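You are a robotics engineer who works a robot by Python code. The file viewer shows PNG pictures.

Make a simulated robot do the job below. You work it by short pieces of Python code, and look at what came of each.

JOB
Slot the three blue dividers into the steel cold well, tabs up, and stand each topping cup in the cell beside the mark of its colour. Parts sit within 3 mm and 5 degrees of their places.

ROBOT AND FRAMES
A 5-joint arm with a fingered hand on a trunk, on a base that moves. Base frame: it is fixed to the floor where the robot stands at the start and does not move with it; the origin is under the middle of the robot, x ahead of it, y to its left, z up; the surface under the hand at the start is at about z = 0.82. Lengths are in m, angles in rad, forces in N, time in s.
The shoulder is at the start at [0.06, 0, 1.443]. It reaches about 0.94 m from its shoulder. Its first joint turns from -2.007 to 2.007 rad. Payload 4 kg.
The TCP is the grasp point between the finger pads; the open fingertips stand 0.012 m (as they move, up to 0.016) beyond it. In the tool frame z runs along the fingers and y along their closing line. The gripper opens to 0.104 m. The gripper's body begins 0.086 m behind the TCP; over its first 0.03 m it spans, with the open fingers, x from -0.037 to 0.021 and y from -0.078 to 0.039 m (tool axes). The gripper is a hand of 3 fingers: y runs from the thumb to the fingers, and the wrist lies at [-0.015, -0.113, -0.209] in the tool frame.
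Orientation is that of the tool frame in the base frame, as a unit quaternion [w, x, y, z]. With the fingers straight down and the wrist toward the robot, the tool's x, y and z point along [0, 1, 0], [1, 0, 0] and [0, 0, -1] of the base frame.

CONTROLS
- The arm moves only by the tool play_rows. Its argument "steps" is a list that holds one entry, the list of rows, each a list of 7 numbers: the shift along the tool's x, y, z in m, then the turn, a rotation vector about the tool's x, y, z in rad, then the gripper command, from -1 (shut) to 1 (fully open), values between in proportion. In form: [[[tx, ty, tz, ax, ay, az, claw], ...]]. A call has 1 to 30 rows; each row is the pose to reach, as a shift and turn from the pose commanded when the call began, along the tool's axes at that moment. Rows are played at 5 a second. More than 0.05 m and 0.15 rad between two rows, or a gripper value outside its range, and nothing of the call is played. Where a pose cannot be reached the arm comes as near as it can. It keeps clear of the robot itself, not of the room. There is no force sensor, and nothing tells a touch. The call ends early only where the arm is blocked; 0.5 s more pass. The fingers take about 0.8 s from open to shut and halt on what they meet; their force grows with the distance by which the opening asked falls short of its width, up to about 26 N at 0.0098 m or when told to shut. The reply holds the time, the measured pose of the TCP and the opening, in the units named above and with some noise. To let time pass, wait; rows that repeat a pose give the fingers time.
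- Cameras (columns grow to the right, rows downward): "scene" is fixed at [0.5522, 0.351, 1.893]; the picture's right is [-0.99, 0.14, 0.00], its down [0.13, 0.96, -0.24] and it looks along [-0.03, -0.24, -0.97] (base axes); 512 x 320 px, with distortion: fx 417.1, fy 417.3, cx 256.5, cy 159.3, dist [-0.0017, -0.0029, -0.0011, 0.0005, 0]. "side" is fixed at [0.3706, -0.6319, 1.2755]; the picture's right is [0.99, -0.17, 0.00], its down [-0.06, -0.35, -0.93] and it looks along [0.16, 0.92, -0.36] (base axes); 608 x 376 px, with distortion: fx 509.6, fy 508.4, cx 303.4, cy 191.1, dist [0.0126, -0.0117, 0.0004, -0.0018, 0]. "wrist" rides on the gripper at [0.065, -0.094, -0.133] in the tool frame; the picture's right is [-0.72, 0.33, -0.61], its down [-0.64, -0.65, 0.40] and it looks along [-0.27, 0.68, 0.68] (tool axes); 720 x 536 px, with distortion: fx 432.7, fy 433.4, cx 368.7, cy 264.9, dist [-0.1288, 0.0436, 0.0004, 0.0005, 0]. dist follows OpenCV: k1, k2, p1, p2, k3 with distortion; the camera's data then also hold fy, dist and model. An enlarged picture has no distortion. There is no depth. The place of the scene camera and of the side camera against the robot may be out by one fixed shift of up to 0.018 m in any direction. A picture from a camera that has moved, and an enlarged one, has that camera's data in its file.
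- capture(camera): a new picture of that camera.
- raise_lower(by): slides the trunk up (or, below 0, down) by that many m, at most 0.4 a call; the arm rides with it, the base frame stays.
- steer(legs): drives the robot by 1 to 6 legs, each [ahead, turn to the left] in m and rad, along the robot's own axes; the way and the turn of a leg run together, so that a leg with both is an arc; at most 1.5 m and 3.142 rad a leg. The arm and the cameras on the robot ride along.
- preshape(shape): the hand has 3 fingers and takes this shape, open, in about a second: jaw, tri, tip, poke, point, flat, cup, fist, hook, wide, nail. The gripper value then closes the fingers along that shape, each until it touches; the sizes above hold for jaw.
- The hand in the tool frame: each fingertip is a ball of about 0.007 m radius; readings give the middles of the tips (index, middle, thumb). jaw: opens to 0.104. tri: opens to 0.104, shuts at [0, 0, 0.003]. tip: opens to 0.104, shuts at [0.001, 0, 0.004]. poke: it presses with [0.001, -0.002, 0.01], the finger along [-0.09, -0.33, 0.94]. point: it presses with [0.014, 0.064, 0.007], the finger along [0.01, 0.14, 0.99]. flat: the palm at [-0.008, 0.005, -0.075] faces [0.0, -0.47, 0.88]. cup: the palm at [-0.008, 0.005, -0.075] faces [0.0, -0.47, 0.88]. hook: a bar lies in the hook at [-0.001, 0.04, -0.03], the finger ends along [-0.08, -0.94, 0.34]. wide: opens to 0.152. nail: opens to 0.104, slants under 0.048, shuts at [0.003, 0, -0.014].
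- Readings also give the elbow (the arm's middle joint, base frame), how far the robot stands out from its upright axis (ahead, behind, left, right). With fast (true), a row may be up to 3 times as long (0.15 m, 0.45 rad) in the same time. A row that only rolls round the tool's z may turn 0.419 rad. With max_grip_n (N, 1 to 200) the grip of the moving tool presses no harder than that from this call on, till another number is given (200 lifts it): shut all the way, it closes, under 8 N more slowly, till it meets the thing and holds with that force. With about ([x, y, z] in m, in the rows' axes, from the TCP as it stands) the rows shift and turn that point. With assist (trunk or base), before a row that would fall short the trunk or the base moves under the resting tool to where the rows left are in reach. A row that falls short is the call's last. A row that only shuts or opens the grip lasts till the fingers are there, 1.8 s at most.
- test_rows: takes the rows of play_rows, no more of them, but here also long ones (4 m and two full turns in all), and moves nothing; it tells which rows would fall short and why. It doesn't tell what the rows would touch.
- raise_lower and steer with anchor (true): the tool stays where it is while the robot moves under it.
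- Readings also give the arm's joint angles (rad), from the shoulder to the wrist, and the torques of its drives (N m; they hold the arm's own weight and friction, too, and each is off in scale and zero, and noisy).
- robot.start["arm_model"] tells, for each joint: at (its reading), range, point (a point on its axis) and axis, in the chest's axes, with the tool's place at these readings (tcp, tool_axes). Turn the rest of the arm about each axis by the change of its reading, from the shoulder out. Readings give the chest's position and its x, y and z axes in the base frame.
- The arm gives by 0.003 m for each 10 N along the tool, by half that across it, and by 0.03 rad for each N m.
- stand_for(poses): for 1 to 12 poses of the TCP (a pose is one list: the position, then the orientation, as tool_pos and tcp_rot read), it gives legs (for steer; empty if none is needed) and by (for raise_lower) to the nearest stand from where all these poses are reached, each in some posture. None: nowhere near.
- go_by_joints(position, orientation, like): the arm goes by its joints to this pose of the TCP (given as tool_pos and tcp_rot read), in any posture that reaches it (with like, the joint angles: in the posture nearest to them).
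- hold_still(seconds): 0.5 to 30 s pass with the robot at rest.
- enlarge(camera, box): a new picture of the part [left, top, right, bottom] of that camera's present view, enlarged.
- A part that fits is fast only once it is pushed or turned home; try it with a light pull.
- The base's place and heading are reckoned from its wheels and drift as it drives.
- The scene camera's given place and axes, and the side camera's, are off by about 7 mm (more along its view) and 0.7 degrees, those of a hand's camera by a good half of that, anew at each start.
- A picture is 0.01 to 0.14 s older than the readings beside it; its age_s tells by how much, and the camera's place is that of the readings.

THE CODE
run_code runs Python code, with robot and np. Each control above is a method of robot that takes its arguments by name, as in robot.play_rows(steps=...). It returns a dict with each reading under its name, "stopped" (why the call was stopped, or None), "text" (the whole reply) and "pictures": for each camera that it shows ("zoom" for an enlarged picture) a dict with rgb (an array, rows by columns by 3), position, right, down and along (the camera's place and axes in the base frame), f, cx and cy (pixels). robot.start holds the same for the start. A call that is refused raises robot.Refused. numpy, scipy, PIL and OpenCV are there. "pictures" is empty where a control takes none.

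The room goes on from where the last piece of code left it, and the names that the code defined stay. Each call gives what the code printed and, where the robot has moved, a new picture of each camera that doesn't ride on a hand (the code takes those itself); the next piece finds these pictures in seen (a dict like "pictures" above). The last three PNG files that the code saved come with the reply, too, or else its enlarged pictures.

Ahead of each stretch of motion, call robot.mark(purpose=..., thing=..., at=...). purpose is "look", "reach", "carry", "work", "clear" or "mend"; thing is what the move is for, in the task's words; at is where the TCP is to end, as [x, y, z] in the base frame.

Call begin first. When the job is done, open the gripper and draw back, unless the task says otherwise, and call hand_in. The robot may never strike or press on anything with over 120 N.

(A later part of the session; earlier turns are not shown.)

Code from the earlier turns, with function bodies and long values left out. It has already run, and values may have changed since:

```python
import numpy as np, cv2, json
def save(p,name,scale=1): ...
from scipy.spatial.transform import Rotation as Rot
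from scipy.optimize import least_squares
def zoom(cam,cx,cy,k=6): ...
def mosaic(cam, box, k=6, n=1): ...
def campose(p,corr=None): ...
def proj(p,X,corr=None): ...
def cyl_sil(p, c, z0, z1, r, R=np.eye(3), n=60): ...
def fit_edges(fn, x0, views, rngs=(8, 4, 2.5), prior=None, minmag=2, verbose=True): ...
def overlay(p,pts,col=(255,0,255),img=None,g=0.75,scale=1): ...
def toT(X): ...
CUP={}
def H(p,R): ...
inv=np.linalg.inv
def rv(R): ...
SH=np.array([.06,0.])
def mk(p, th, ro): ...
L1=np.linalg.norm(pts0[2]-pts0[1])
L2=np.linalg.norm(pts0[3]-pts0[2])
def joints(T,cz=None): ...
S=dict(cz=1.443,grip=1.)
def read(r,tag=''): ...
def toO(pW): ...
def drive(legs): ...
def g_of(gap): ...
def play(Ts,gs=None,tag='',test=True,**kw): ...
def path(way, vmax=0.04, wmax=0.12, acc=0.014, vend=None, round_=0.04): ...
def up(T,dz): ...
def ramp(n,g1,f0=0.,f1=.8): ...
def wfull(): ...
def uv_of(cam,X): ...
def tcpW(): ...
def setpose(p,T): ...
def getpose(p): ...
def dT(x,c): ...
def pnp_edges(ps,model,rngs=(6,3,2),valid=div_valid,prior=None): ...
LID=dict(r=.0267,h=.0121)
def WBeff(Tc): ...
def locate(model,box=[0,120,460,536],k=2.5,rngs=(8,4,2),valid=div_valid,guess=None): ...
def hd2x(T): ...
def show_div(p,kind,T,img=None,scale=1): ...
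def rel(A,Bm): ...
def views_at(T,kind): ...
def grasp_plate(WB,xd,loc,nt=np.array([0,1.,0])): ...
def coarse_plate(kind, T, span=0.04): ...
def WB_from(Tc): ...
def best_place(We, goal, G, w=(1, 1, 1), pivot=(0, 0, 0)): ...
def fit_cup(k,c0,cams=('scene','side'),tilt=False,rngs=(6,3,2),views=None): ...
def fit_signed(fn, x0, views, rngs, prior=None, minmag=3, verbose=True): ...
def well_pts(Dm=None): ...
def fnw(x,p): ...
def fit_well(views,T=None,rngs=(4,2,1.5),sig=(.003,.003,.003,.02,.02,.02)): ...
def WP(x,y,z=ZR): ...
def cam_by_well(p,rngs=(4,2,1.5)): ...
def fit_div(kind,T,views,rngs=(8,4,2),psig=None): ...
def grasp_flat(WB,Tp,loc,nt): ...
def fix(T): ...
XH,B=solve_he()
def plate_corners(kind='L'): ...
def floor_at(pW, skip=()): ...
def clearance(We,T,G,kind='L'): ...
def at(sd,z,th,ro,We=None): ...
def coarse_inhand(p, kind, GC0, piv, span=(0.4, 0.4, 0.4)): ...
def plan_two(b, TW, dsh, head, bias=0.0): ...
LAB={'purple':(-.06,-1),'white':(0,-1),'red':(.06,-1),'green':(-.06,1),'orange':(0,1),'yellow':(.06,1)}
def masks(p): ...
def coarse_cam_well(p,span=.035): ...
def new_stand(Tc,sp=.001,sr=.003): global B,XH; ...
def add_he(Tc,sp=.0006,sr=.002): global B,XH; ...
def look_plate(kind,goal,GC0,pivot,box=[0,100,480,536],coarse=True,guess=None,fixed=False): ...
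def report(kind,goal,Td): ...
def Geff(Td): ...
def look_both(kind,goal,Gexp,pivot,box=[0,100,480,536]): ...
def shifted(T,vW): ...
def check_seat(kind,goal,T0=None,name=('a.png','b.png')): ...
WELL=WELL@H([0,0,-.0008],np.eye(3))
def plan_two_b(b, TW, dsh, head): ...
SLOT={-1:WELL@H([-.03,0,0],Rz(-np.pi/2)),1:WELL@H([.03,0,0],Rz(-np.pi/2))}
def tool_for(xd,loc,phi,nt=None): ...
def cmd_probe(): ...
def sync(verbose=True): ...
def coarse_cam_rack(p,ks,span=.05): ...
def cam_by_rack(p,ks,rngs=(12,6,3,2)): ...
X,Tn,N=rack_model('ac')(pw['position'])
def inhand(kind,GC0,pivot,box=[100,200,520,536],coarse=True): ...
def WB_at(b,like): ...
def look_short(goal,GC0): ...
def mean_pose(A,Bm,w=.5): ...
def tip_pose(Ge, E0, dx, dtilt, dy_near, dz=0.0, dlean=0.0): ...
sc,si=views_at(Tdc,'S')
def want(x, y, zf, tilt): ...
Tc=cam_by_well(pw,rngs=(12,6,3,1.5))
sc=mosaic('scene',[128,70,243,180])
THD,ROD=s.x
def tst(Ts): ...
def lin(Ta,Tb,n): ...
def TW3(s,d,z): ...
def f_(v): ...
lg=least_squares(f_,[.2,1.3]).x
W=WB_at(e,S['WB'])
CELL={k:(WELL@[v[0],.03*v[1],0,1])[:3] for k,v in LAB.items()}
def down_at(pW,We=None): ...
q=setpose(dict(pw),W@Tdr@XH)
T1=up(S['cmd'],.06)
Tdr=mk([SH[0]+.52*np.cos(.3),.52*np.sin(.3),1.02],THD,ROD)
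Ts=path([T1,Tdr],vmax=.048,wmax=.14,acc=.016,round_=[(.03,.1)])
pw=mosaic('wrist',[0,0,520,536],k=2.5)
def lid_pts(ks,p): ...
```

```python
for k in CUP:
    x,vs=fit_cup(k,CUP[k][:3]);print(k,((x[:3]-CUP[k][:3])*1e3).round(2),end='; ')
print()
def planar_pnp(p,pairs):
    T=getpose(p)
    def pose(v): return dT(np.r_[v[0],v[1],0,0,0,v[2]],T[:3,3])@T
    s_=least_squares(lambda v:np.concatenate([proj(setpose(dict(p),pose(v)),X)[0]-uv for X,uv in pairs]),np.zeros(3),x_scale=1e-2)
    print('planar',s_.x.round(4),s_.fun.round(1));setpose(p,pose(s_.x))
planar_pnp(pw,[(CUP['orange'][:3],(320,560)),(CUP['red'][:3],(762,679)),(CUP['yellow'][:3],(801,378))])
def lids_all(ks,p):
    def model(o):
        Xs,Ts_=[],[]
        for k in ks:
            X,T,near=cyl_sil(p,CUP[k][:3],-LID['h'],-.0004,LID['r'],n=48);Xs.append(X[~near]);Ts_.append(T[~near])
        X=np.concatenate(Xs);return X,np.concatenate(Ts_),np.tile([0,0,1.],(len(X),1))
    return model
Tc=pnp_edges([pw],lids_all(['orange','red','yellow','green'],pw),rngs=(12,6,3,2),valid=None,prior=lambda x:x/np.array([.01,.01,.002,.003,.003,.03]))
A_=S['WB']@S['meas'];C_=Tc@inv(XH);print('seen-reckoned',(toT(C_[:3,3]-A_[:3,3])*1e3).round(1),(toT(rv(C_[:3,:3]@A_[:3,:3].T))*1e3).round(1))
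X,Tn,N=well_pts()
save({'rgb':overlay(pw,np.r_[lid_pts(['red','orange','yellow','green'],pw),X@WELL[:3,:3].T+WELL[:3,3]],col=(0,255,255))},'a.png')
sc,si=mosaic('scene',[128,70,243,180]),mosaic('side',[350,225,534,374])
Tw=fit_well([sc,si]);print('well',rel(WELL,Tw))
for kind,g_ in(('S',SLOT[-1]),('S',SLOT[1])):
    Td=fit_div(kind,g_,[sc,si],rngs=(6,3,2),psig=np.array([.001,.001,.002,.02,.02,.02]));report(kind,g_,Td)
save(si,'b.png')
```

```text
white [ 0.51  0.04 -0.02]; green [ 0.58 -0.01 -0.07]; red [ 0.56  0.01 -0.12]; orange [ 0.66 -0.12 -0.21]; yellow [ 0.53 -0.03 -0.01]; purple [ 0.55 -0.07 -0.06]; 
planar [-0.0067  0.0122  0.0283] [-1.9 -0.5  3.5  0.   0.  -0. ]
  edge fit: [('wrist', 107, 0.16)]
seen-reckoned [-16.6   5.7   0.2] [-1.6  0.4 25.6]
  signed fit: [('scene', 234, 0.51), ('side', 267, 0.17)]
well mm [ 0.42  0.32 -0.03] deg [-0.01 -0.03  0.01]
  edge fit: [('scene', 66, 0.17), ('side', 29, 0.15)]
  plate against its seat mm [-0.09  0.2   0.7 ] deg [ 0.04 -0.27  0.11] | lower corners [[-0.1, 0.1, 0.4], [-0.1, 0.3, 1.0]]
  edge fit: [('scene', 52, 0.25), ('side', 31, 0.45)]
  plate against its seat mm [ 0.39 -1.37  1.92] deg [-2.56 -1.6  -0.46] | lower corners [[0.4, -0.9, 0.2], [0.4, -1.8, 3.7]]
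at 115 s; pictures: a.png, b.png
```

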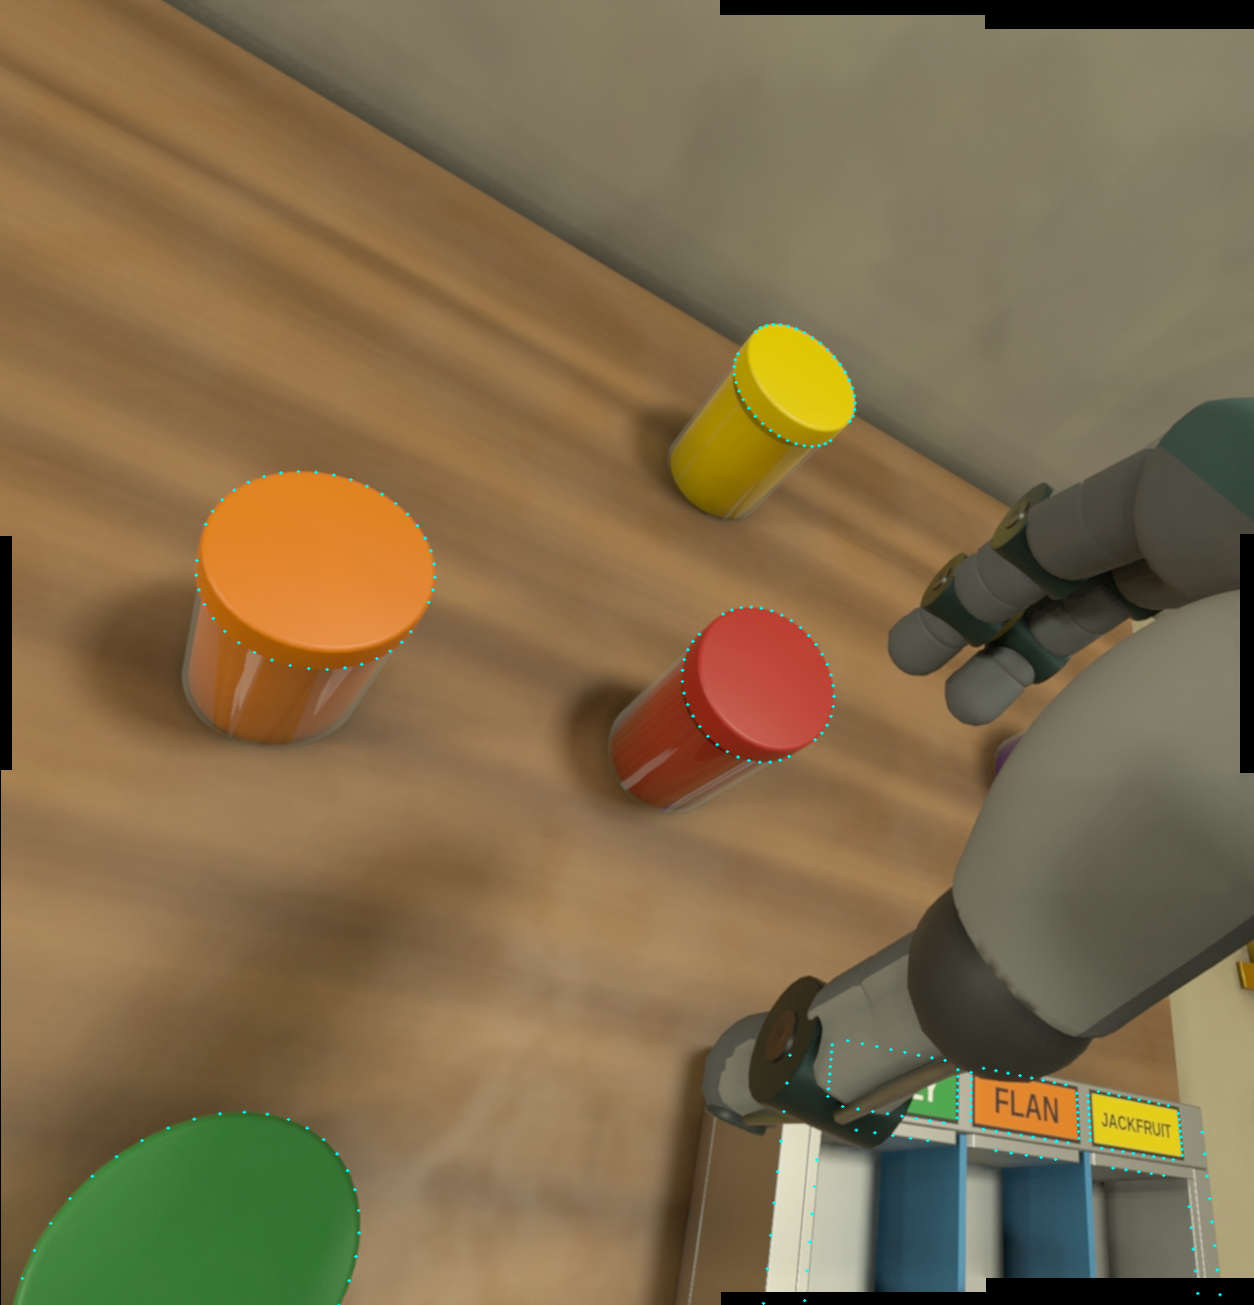

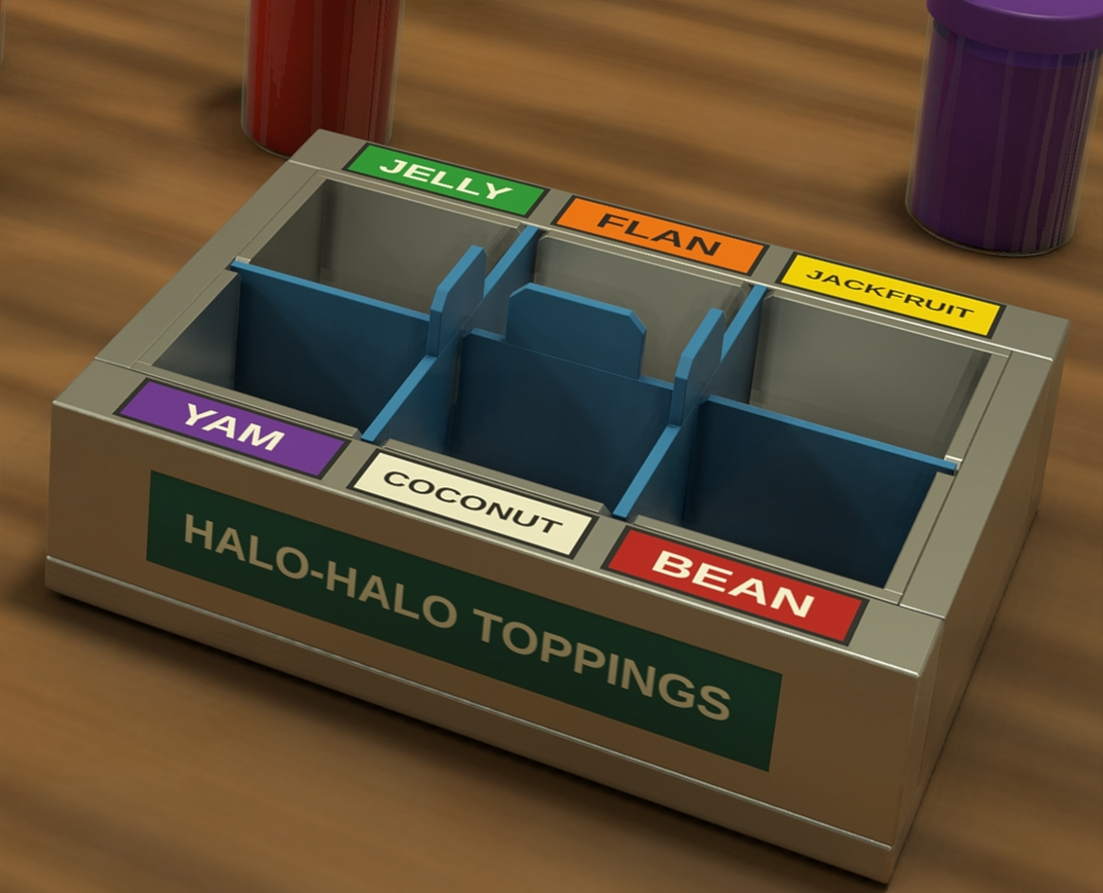

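```python
new_stand(Tc,sp=.0007,sr=.002)
CT=np.array([-.0013,0,-.002])   # lid-top centre in the tool frame for the grip
def cup_tool(top,We=None,ct=None):
    ct=CT if ct is None else ct;We=S['WB'] if We is None else We
    T=down_at(top,We)
    for _ in range(2): T=down_at(np.array(top[:3])-(We@T)[:3,:3]@ct,We)
    return T
DZ=.065
for k in ['purple','white','red','green','orange','yellow']:
    Tp_=cup_tool(CUP[k][:3]);Tq=cup_tool(CELL[k]+[0,0,.08]);y=toT((S['WB']@Tq)[:3,1])
    print(k,'pick',joints(Tp_,S['cz']-DZ)[0].round(2),round(joints(Tp_,S['cz']-DZ)[1],3),'r',np.linalg.norm(Tp_[:2,3]-SH).round(3),'angle',np.degrees(np.arctan2(y[0],y[1])).round(1))
Tg=cup_tool(CUP['purple'][:3]);Tt=up(Tg,DZ+.006)
Ts=path([Tt],vmax=.048,acc=.016);print(len(Ts))
play(Ts,g_of(.078),'over purple')
def see_cup(k,top,box=[0,100,520,536],rngs=(16,8,4,2),name='a.png',tilt=False):
    # the lid in the wrist camera; gives its top centre in the tool frame
    p=mosaic('wrist',box,k=2.5);Tc_=S['WB']@S['meas']@XH;setpose(p,Tc_)
    x0=np.r_[top[:3],0,0]
    def fn(x,p):
        X,T,near=cyl_sil(p,x[:3],-LID['h'],-.0004,LID['r'],Rot.from_rotvec([x[3],x[4],0]).as_matrix(),n=90);return X,T
    x=fit_edges(fn,x0,[p],rngs=rngs,prior=lambda x:(x-x0)/np.array([.01,.01,.002,.02 if tilt else 1e-4,.02 if tilt else 1e-4]))
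    ct=(XH@inv(Tc_)@np.r_[x[:3],1])[:3]
    print('  lid seen-expected mm',(toT(x[:3]-top[:3])*1e3).round(1),'in tool mm',(ct*1e3).round(1),'tilt',np.degrees(x[3:]).round(1))
    save({'rgb':overlay(p,fn(x,p)[0],col=(0,255,255))},name);return x,ct,p
x,ct,pw=see_cup('purple',CUP['purple'][:3])
```

```text
stand [0.1457 0.0066 0.9421]
purple pick [-0.05  1.52  0.72  0.26 -0.  ] 0.676 r 0.757 angle 38.9
white pick [-0.51  1.08  2.53 -1.12 -0.  ] 0.281 r 0.303 angle 44.2
red pick [-0.28  1.17  1.54 -0.21 -0.  ] 0.55 r 0.623 angle 48.7
green pick [-0.36  1.01  2.22 -0.73 -0.  ] 0.376 r 0.427 angle 34.7
orange pick [-0.49  1.1   1.74 -0.34 -0.  ] 0.506 r 0.575 angle 39.8
yellow pick [-0.35  1.55  0.65  0.3  -0.  ] 0.681 r 0.763 angle 44.3
9
over purple t 117.5 stopped None gap 0.0794 | meas-cmd mm [-1.  -0.1 -0.4] mrad [-2.9  0.1  4.3] cz 1.3814 q [-0.054  1.499  0.74   0.258 -0.005]
{"joints allow a turn about the tool's z of": [0.0, 0.0]}
  edge fit: [('wrist', 90, 0.11)]
  lid seen-expected mm [-1.3  2.3  0.2] in tool mm [ 1.2  2.3 68.4] tilt [0. 0.]
at 117 s; pictures: scene, side, a.png
```

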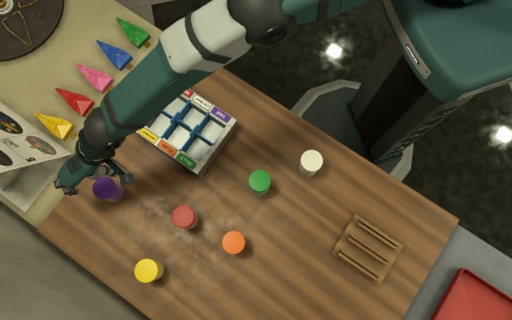

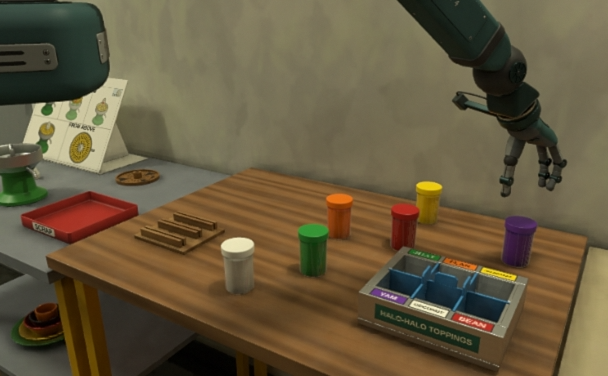

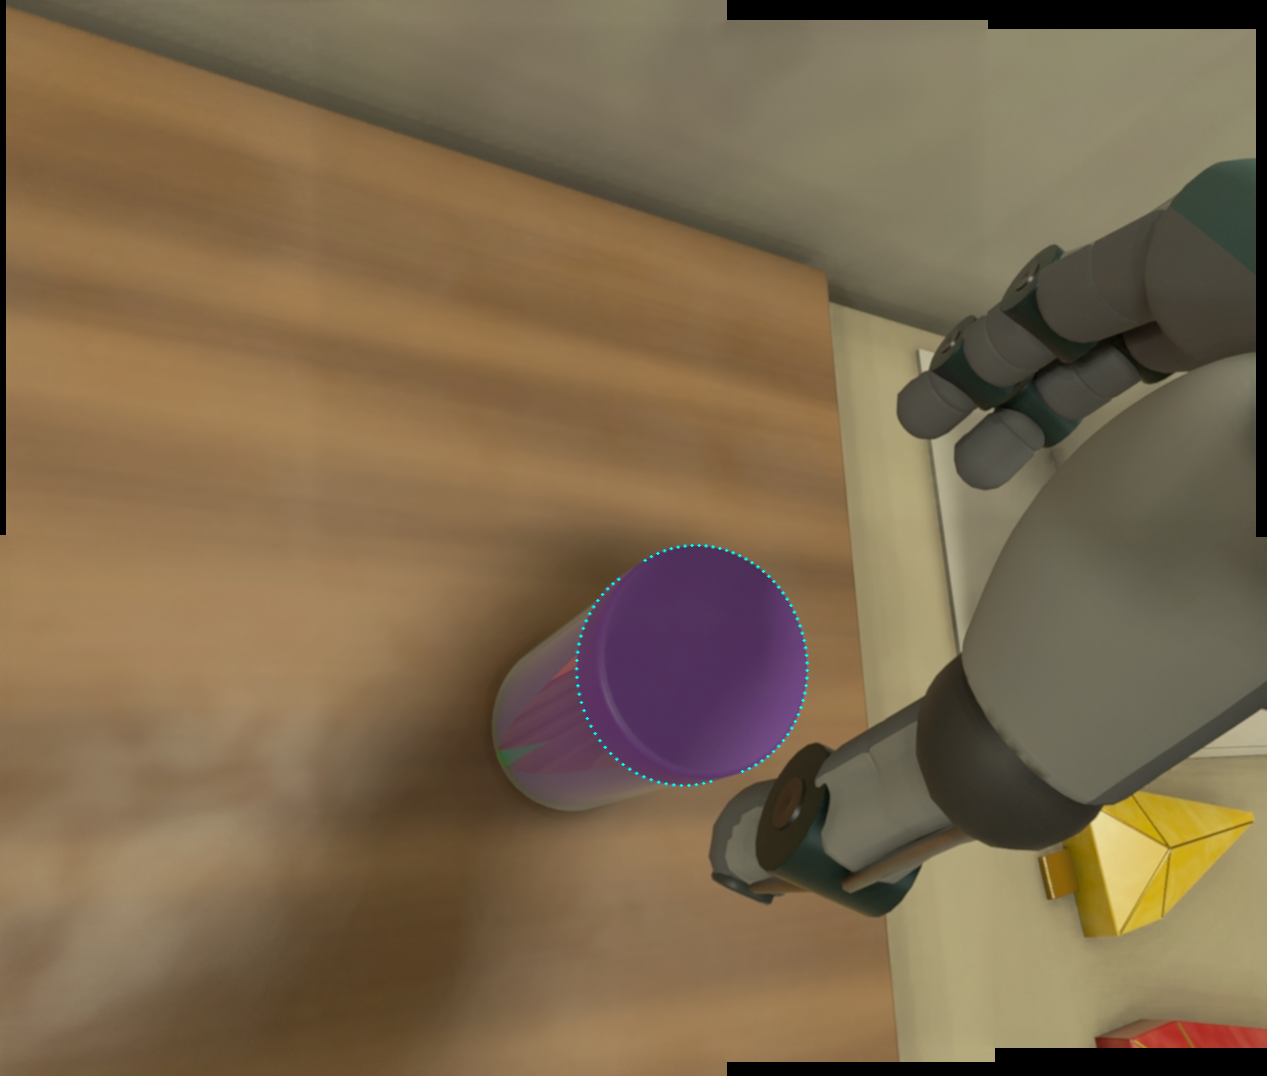

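```python
r=robot.raise_lower(by=-DZ);S['cmd']=up(S['cmd'],-DZ);read(r,'trunk');sync()
x,ct,pw=see_cup('purple',x[:3])
save(zoom('side',*uv_of('side',tcpW()[:3,3])),'b.png')
```

```text
trunk t 118.8 stopped None gap 0.0794 | meas-cmd mm [-0.6 -0.4 -0.3] mrad [-3.  -2.7  4.3] cz 1.3178 q [-0.054  1.496  0.745  0.253 -0.005]
  aim against my record [-1.2 -0.5 -0.4] [-0.7 -0.1 -0.4]
  edge fit: [('wrist', 75, 0.2)]
  lid seen-expected mm [ 0.4 -0.5 -1. ] in tool mm [0.8 1.7 4.5] tilt [0. 0.]
at 119 s; pictures: scene, side, a.png, b.png
```

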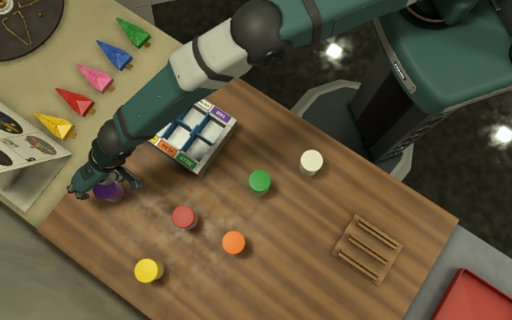

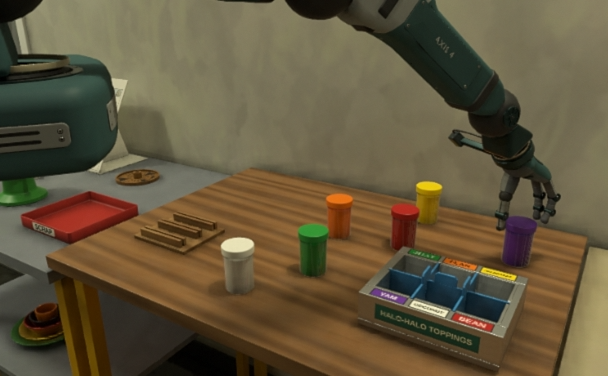

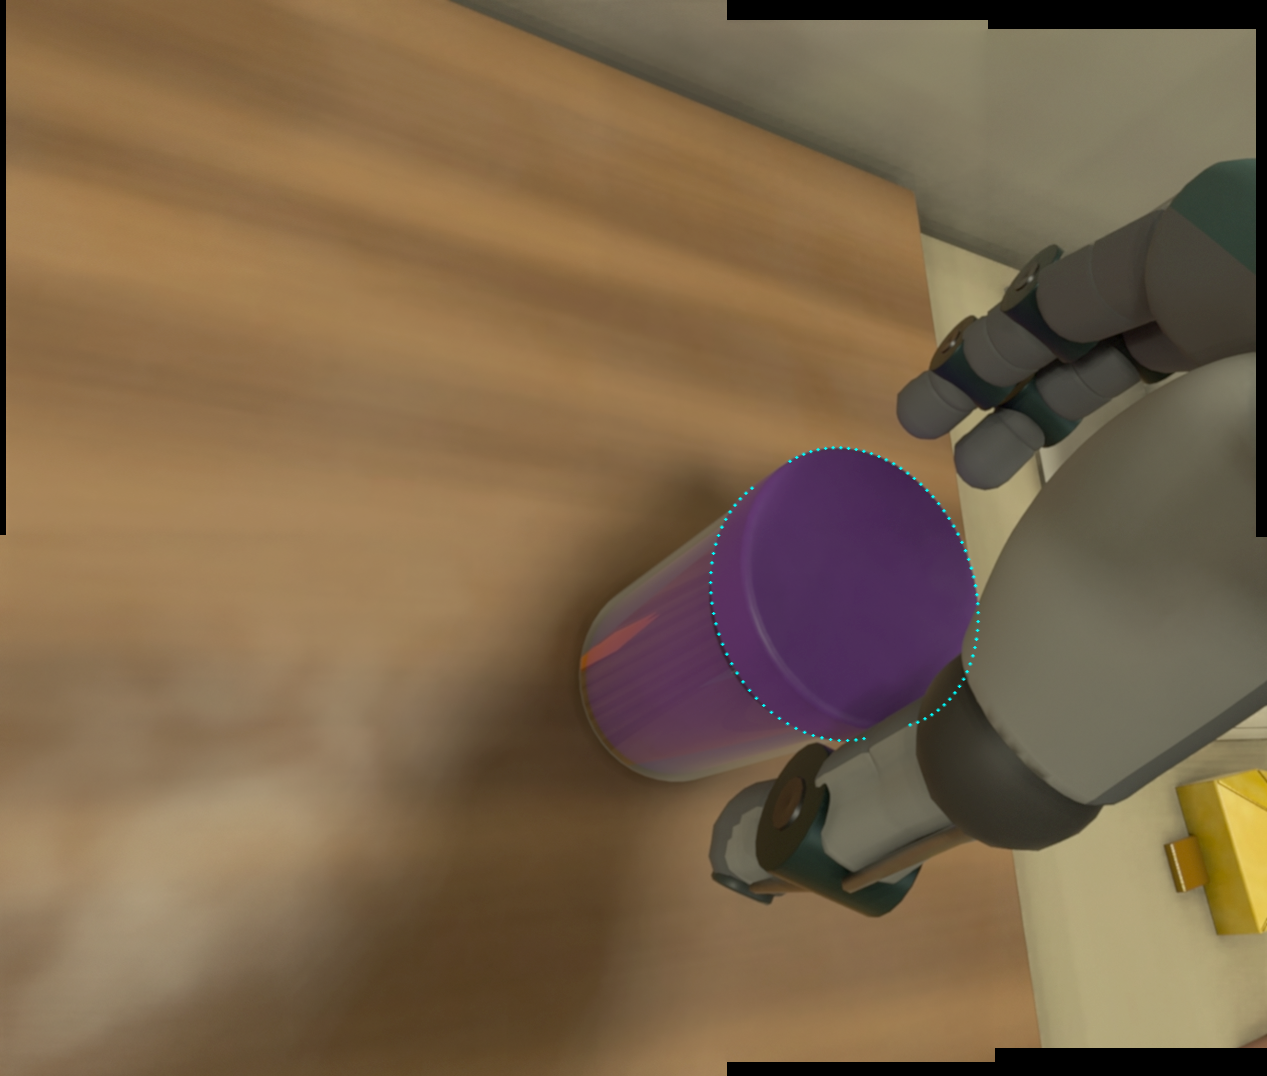

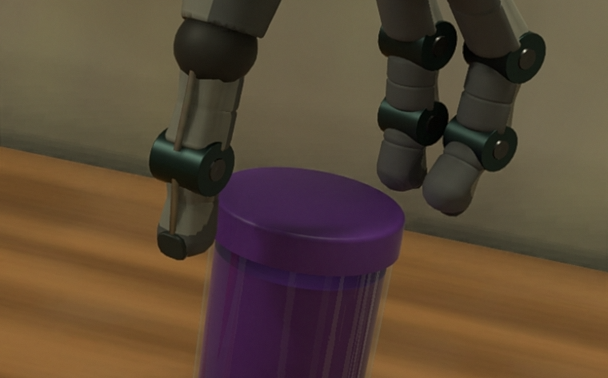

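```python
def grip_cup(ct,tag):
    T0=S['cmd'];d=T0[:3,:3]@(ct-CT)
    T=mk(T0[:3,3]+d,THD,ROD);Tm=mk(T0[:3,3]+d*.75,THD,ROD)
    play([Tm,T,T,T],[g_of(.068),g_of(.059),g_of(.050),g_of(.040)],tag)
    print(S['tips'])
CT=np.array([-.0013,0,-.0025])
grip_cup(ct,'grip purple')
x,ct,pw=see_cup('purple',x[:3],rngs=(8,4,2))
save(zoom('side',*uv_of('side',tcpW()[:3,3])),'b.png')
```

```text
grip purple t 120.8 stopped None gap 0.0441 | meas-cmd mm [1.7 0.7 1.5] mrad [-1.5 -1.3  2.1] cz 1.3178 q [-0.056  1.531  0.696  0.269 -0.003]
{"joints allow a turn about the tool's z of": [0.0, 0.0]}
[[ 0.0062  0.0285  0.0039]
 [-0.0102  0.0302  0.0043]
 [ 0.0002 -0.0307  0.0025]]
  edge fit: [('wrist', 57, 0.32)]
  lid seen-expected mm [-1.3 -0.1  4.5] in tool mm [-0.8 -1.9 -5.7] tilt [ 0. -0.]
at 121 s; pictures: scene, side, a.png, b.png
```

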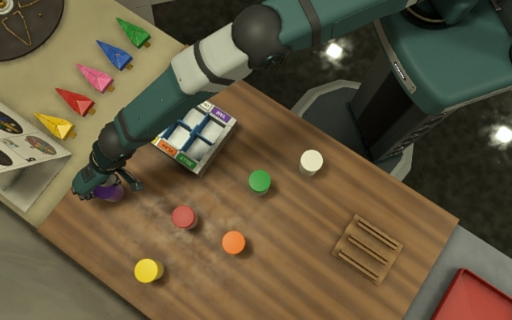

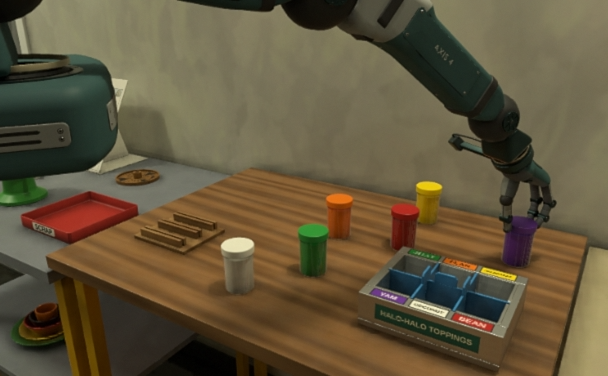

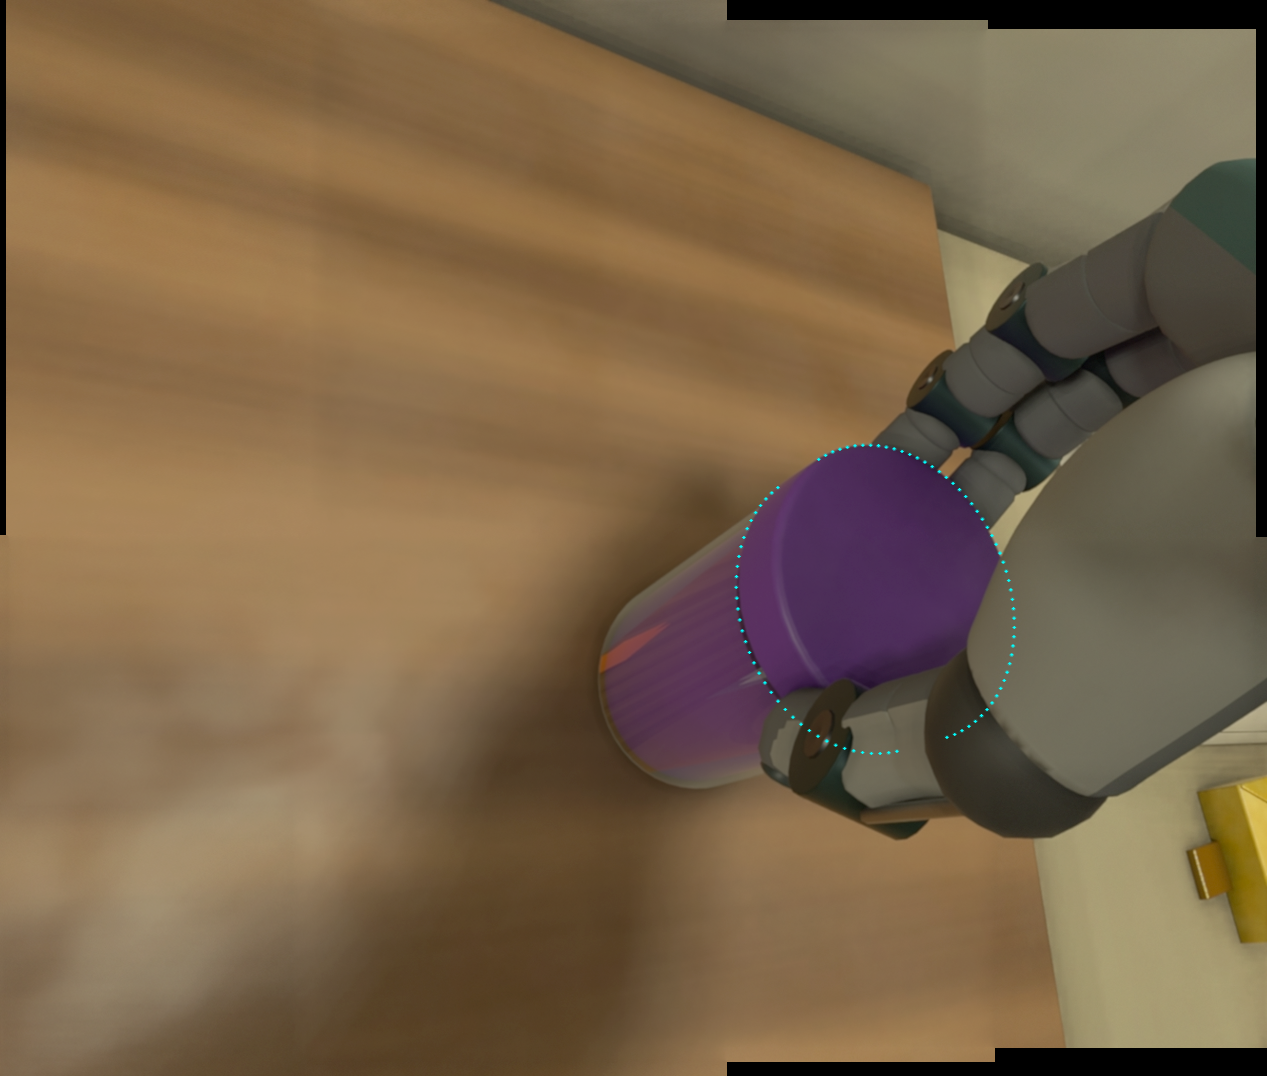

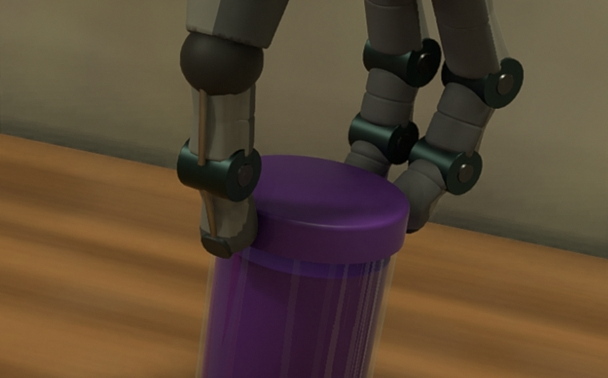

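```python
# bottom rim radius from standing cups in the side camera and from the wrist picture
def bot_pts(p,c,R,rb,zb,n=90):
    o=campose(p)[0];th=np.linspace(0,2*np.pi,n,endpoint=False)
    e=np.stack([np.cos(th),np.sin(th),0*th],1)@R.T;t=np.stack([-np.sin(th),np.cos(th),0*th],1)@R.T
    X=c+R[:,2]*zb+e*rb;v=o-X;v-=np.outer(v@R[:,2],R[:,2]);v/=np.linalg.norm(v,axis=1,keepdims=True)
    return X,t,(v*e).sum(1)>.15
ims=[]
for k in ['green','white','yellow']:
    c=CUP[k][:3]+[.0005,0,0];p=zoom('side',*uv_of('side',c-[0,0,.04]),k=4)
    X,t_,ok=bot_pts(p,c,np.eye(3),.025,-.08,n=40)
    im=overlay(p,X[ok],col=(0,255,255));im=overlay(p,cyl_sil(p,c,-LID['h'],-.0004,LID['r'],n=30)[0],col=(0,255,255),img=im)
    ims.append(cv2.resize(np.asarray(im)[:,204:404],None,fx=2,fy=2,interpolation=cv2.INTER_CUBIC))
save({'rgb':np.concatenate(ims,1)},'b.png')
c=x[:3].copy();x0=np.r_[c[:2],.8997]
xx=fit_edges(lambda v,p:cyl_sil(p,np.r_[v[:2],.8997],-LID['h'],-.0004,LID['r'],n=90)[:2],x0[:2],[pw],rngs=(12,6,3))
c=np.r_[xx,.8997];print('in tool',((XH@inv(getpose(pw))@np.r_[c,1])[:3]*1e3).round(1))
X,t_,ok=bot_pts(pw,c,np.eye(3),.025,-.08)
im=overlay(pw,np.r_[X[ok],cyl_sil(pw,c,-LID['h'],-.0004,LID['r'],n=60)[0]],col=(0,255,255))
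save({'rgb':cv2.resize(np.asarray(im)[400:850,550:1050],None,fx=2,fy=2,interpolation=cv2.INTER_CUBIC)},'a.png')
```

```text
edge fit: [('wrist', 55, 0.56)]
in tool [-2.   1.4 -1.9]
at 121 s; pictures: b.png, a.png
```

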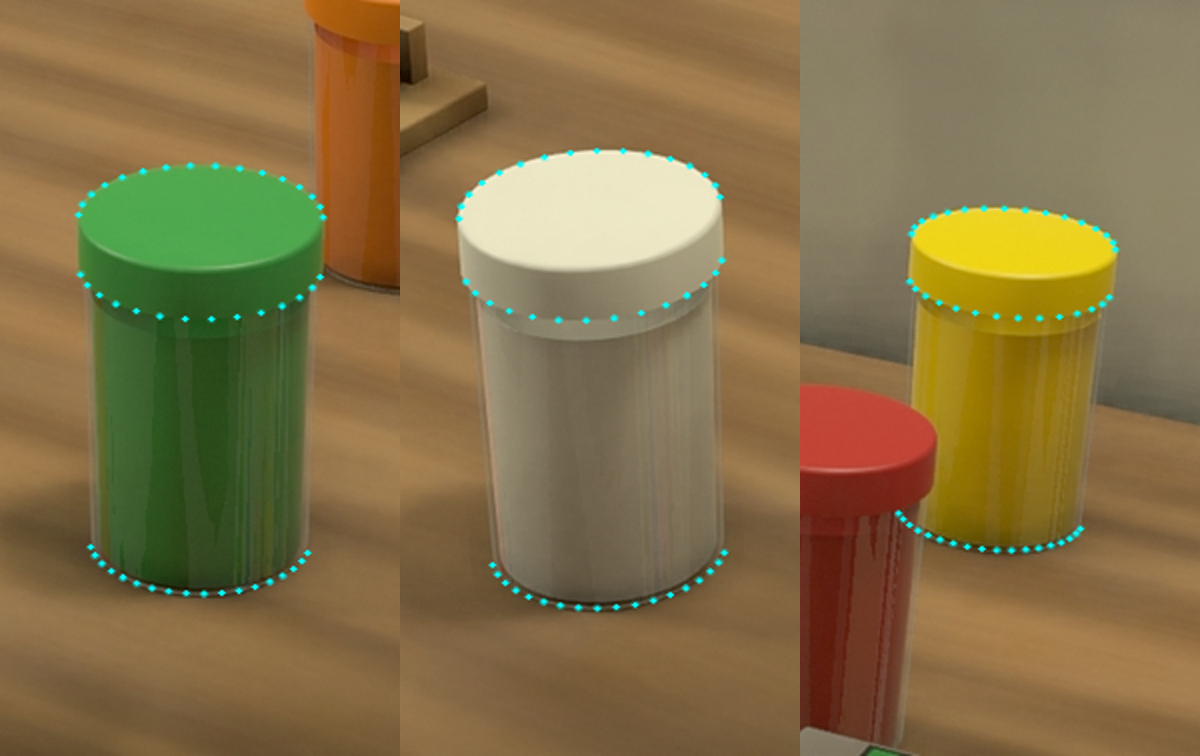

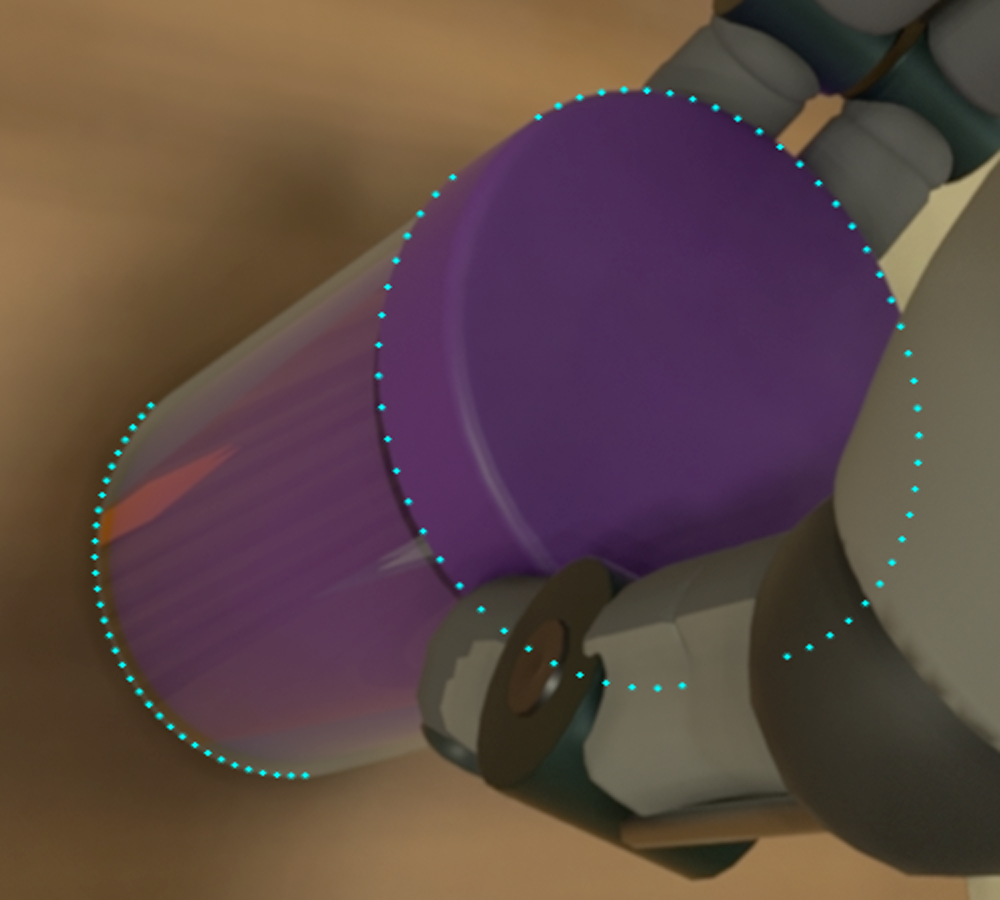

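```python
from matplotlib.path import Path as _Pth
```

```text
Traceback (most recent call last):
  File "code101", line 2, in <module>
    from matplotlib.path import Path as _Pth
ModuleNotFoundError: No module named 'matplotlib'
at 121 s; pictures: none, as the robot has not moved
```

```python
THUMB=((np.array([(750,705),(795,675),(850,668),(925,655),(955,625),(990,540),(1060,440),(1270,330),(1270,900),(740,900)],float)-[pw['cx'],pw['cy']])/pw['f']).astype(np.float32)
def cup_pts(p,x):
    R=Rot.from_rotvec([x[3],x[4],0]).as_matrix()
    X,T,near=cyl_sil(p,x[:3],-LID['h'],-.0004,LID['r'],R,n=72);return X,T,near,R
def cup_fit(x0,views,rngs=(10,5,3,2),sig=(.005,.005,.002,.03,.03),bottom=('wrist','side'),verbose=True):
    x0=np.array(x0,float);cache={}
    def fn(x,p):
        if id(p) not in cache:
            X,T,near,R=cup_pts(p,x0);Xb,Tb,ok=bot_pts(p,x0[:3],R,.025,-.08,n=72)
            X=np.r_[X,Xb[ok]] if p['cam'] in bottom else X;T=np.r_[T,Tb[ok]] if p['cam'] in bottom else T
            if p['cam']=='wrist':
                uv=(proj(p,X)-[p['cx'],p['cy']])/p['f'];keep=np.array([cv2.pointPolygonTest(THUMB,(float(u),float(v)),False)<0 for u,v in uv]);X,T=X[keep],T[keep]
            cache[id(p)]=((X-x0[:3])@R,T@R)
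        X,T=cache[id(p)];R=Rot.from_rotvec([x[3],x[4],0]).as_matrix();return x[:3]+X@R.T,T@R.T
    x=fit_edges(fn,x0,views,rngs=rngs,prior=lambda x:(x-x0)/np.array(sig),verbose=verbose)
    return x,[fn(x,p)[0] for p in views]
def cup_T(x): return H(x[:3],Rot.from_rotvec([x[3],x[4],0]).as_matrix())
def cup_x(T):
    z=T[:3,2];return np.r_[T[:3,3],-z[1],z[0]]
def cup_report(k,x,tag=''):
    T=inv(WELL)@cup_T(x);c=np.array([LAB[k][0],.03*LAB[k][1],0]);top=T[:3,3]-c;bot=(T@[0,0,-.08,1])[:3]-c
    print('  ',tag,k,'against its cell, mm: lid',(top*1e3).round(1),'foot',(bot*1e3).round(1),'tilt',np.degrees(np.arccos(min(1,T[2,2]))).round(2));return top,bot
xh,_=cup_fit(np.r_[c,0,0],[pw],sig=(.005,.005,.001,.01,.01))
KC=inv(getpose(pw))@cup_T(xh);KT=XH@KC;print('in tool',(KT[:3,3]*1e3).round(1),KT[:3,2].round(3))
def cell_tool(k,h,KT,We=None,off=(0,0)):
    # tool pose that puts the held cup's middle over its cell, its foot h over the floor
    mid=(KT@[0,0,-.055,1])[:3]
    return cup_tool((WELL@[LAB[k][0]+off[0],.03*LAB[k][1]+off[1],h+.025,1])[:3],We,ct=mid)
k='purple'
Tt=cell_tool(k,.066,KT)
zc=1.0
T1=S['cmd'].copy();T1[2,3]=zc;T2=Tt.copy();T2[2,3]=zc
Ts=path([T1,T2,Tt],vmax=.04,acc=.011,round_=[(.06,.09),(.06,.02)])
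print(len(Ts),[(round((S['WB']@T)[2,3]-.078-floor_at((S['WB']@T)[:3,3],skip=[k]),3)) for T in Ts])
robot.mark(purpose='carry',thing='purple topping cup',at=toO(CELL[k]+[0,0,.078]))
play(Ts,S['grip'],'purple over cell')
def look_cup(k,KC,well=True,fixed=True,bottom=('wrist','side')):
    p=mosaic('wrist',[0,60,560,536],k=2.5);Tc_=getpose(setpose(p,S['WB']@S['meas']@XH))
    if well: Tc_=cam_by_well(p,rngs=(16,8,4,2,1.5))
    x0=cup_x(Tc_@KC);xw,pts_=cup_fit(x0,[p],sig=(.003,.003,.001,.02,.02),bottom=bottom);cup_report(k,xw,'wrist')
    KCn=inv(Tc_)@cup_T(xw);print('   in tool',((XH@KCn)[:3,3]*1e3).round(1),(XH@KCn)[:3,2].round(3))
    X,Tn,N=well_pts();save({'rgb':overlay(p,pts_[0],col=(0,255,255),img=overlay(p,X@WELL[:3,:3].T+WELL[:3,3],col=(0,255,0)))},'a.png')
    xf=None
    if fixed:
        sc_=zoom('scene',*uv_of('scene',xw[:3]),k=5);si_=zoom('side',*uv_of('side',xw[:3]-[0,0,.035]),k=2.8)
        xf,pts_=cup_fit(xw+[.0005,0,0,0,0],[sc_,si_],rngs=(6,3,2),sig=(.003,.003,.002,.02,.02),bottom=bottom);xf[0]-=.0005;cup_report(k,xf,'fixed')
        save({'rgb':np.concatenate([np.asarray(overlay(sc_,pts_[0],col=(0,255,255)))[:320],np.asarray(overlay(si_,pts_[1],col=(0,255,255)))[28:348]],1)},'b.png')
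    return p,Tc_,xw,xf,KCn
pw,Tc,xw,xf,KC=look_cup(k,KC)
```

```text
edge fit: [('wrist', 67, 0.31)]
in tool [-1.7  0.5 -3. ] [ 0.005 -0.002 -1.   ]
13 [np.float64(0.009), np.float64(0.031), np.float64(0.063), np.float64(0.09), np.float64(0.099), np.float64(0.1), np.float64(0.1), np.float64(0.045), np.float64(0.045), np.float64(0.044), np.float64(0.039), np.float64(0.029), np.float64(0.02)]
purple over cell t 123.9 stopped None gap 0.0442 | meas-cmd mm [-0.6 -1.5  0.1] mrad [-1.3  1.5 -0.2] cz 1.3179 q [ 5.200e-02  7.850e-01  2.227e+00 -5.170e-01 -2.000e-03]
{"joints allow a turn about the tool's z of": [0.0, 0.0]}
  signed fit: [('wrist', 182, 0.11)]
  seen-reckoned mm [-0.6 -1.7 -0.5] mrad [ 2.8 -0.1 -2.6]
  edge fit: [('wrist', 64, 0.33)]
   wrist purple against its cell, mm: lid [  0.7  -3.3 143.4] foot [ 0.8 -1.2 63.4] tilt 1.48
   in tool [-2.4  0.7 -0.8] [-0.014 -0.019 -1.   ]
  edge fit: [('scene', 53, 0.21), ('side', 99, 0.61)]
   fixed purple against its cell, mm: lid [ -0.6  -3.3 145.4] foot [-1.  -1.4 65.5] tilt 1.43
at 124 s; pictures: scene, side, a.png, b.png
```

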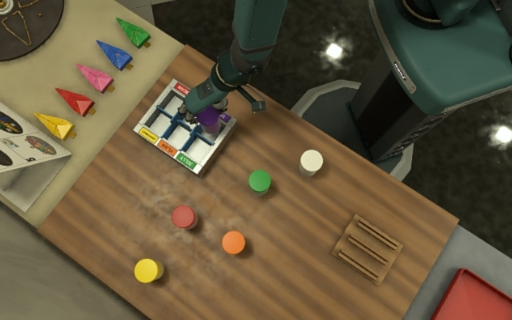

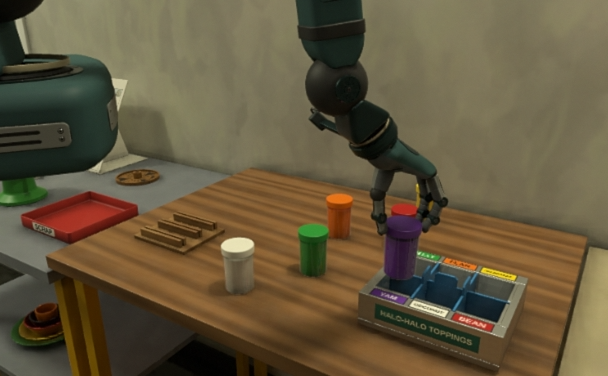

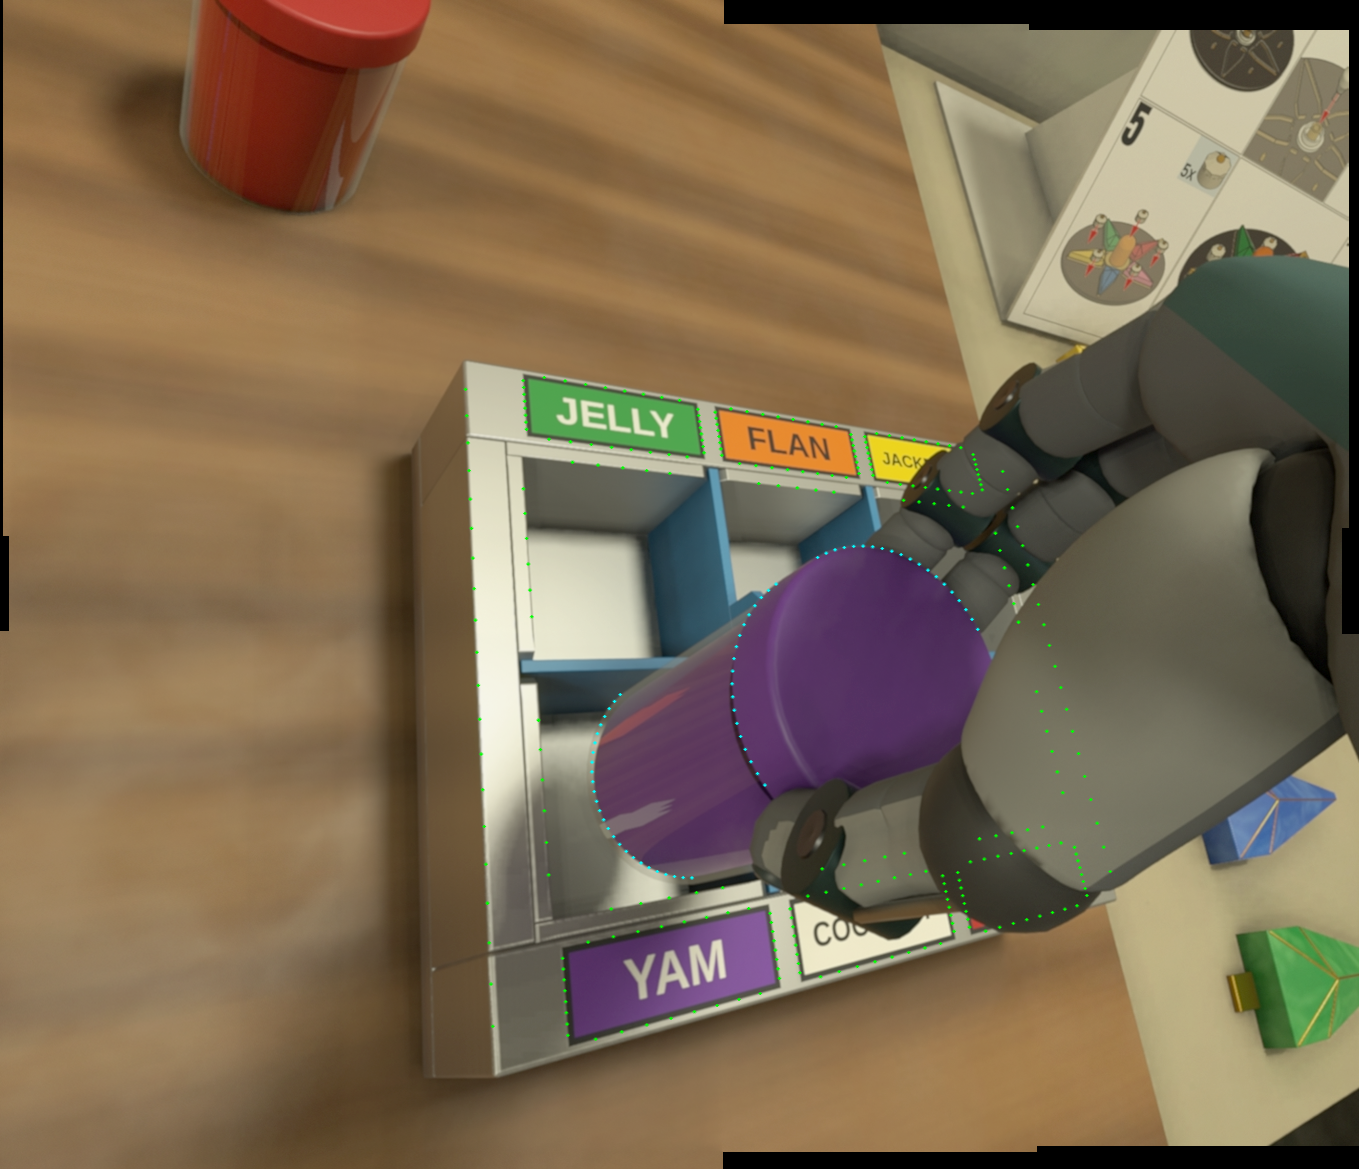

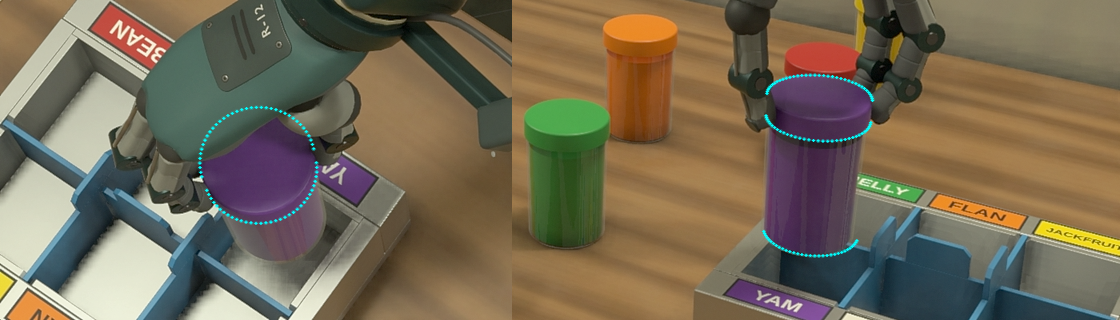

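```python
add_he(Tc)
dv=WELL[:3,:3]@np.array([.0004,.0026,0])
Tb=shifted(S['cmd'],dv+[0,0,-.0650]);Ta=shifted(S['cmd'],dv+[0,0,-.012])
Ts=path([Ta,Tb],vmax=.022,acc=.009,vend=.002,round_=[(.006,.006)]);print(len(Ts))
play(Ts,S['grip'],'purple down')
pw,Tc,xw,xf,KC=look_cup(k,KC,bottom=())
```

```text
stand [0.1443 0.0062 0.9401]
6
purple down t 125.5 stopped None gap 0.0452 | meas-cmd mm [ 0.7 -0.1  0.6] mrad [-0.2 -0.  -1.1] cz 1.3179 q [ 4.700e-02  9.880e-01  2.121e+00 -6.140e-01  2.000e-03]
{"joints allow a turn about the tool's z of": [0.0, 0.0]}
  signed fit: [('wrist', 188, 0.1)]
  seen-reckoned mm [ 0.4 -0.7 -0.1] mrad [ 1.1  0.6 -1.1]
  edge fit: [('wrist', 40, 0.25)]
   wrist purple against its cell, mm: lid [ 0.2  0.7 81. ] foot [0.8 0.8 1. ] tilt 0.49
   in tool [-1.7 -0.3 -2.5] [ 0.008 -0.004 -1.   ]
  edge fit: [('scene', 51, 0.34), ('side', 66, 0.3)]
   fixed purple against its cell, mm: lid [-0.2  0.7 81.8] foot [-0.3  0.3  1.8] tilt 0.31
at 125 s; pictures: scene, side, a.png, b.png
```

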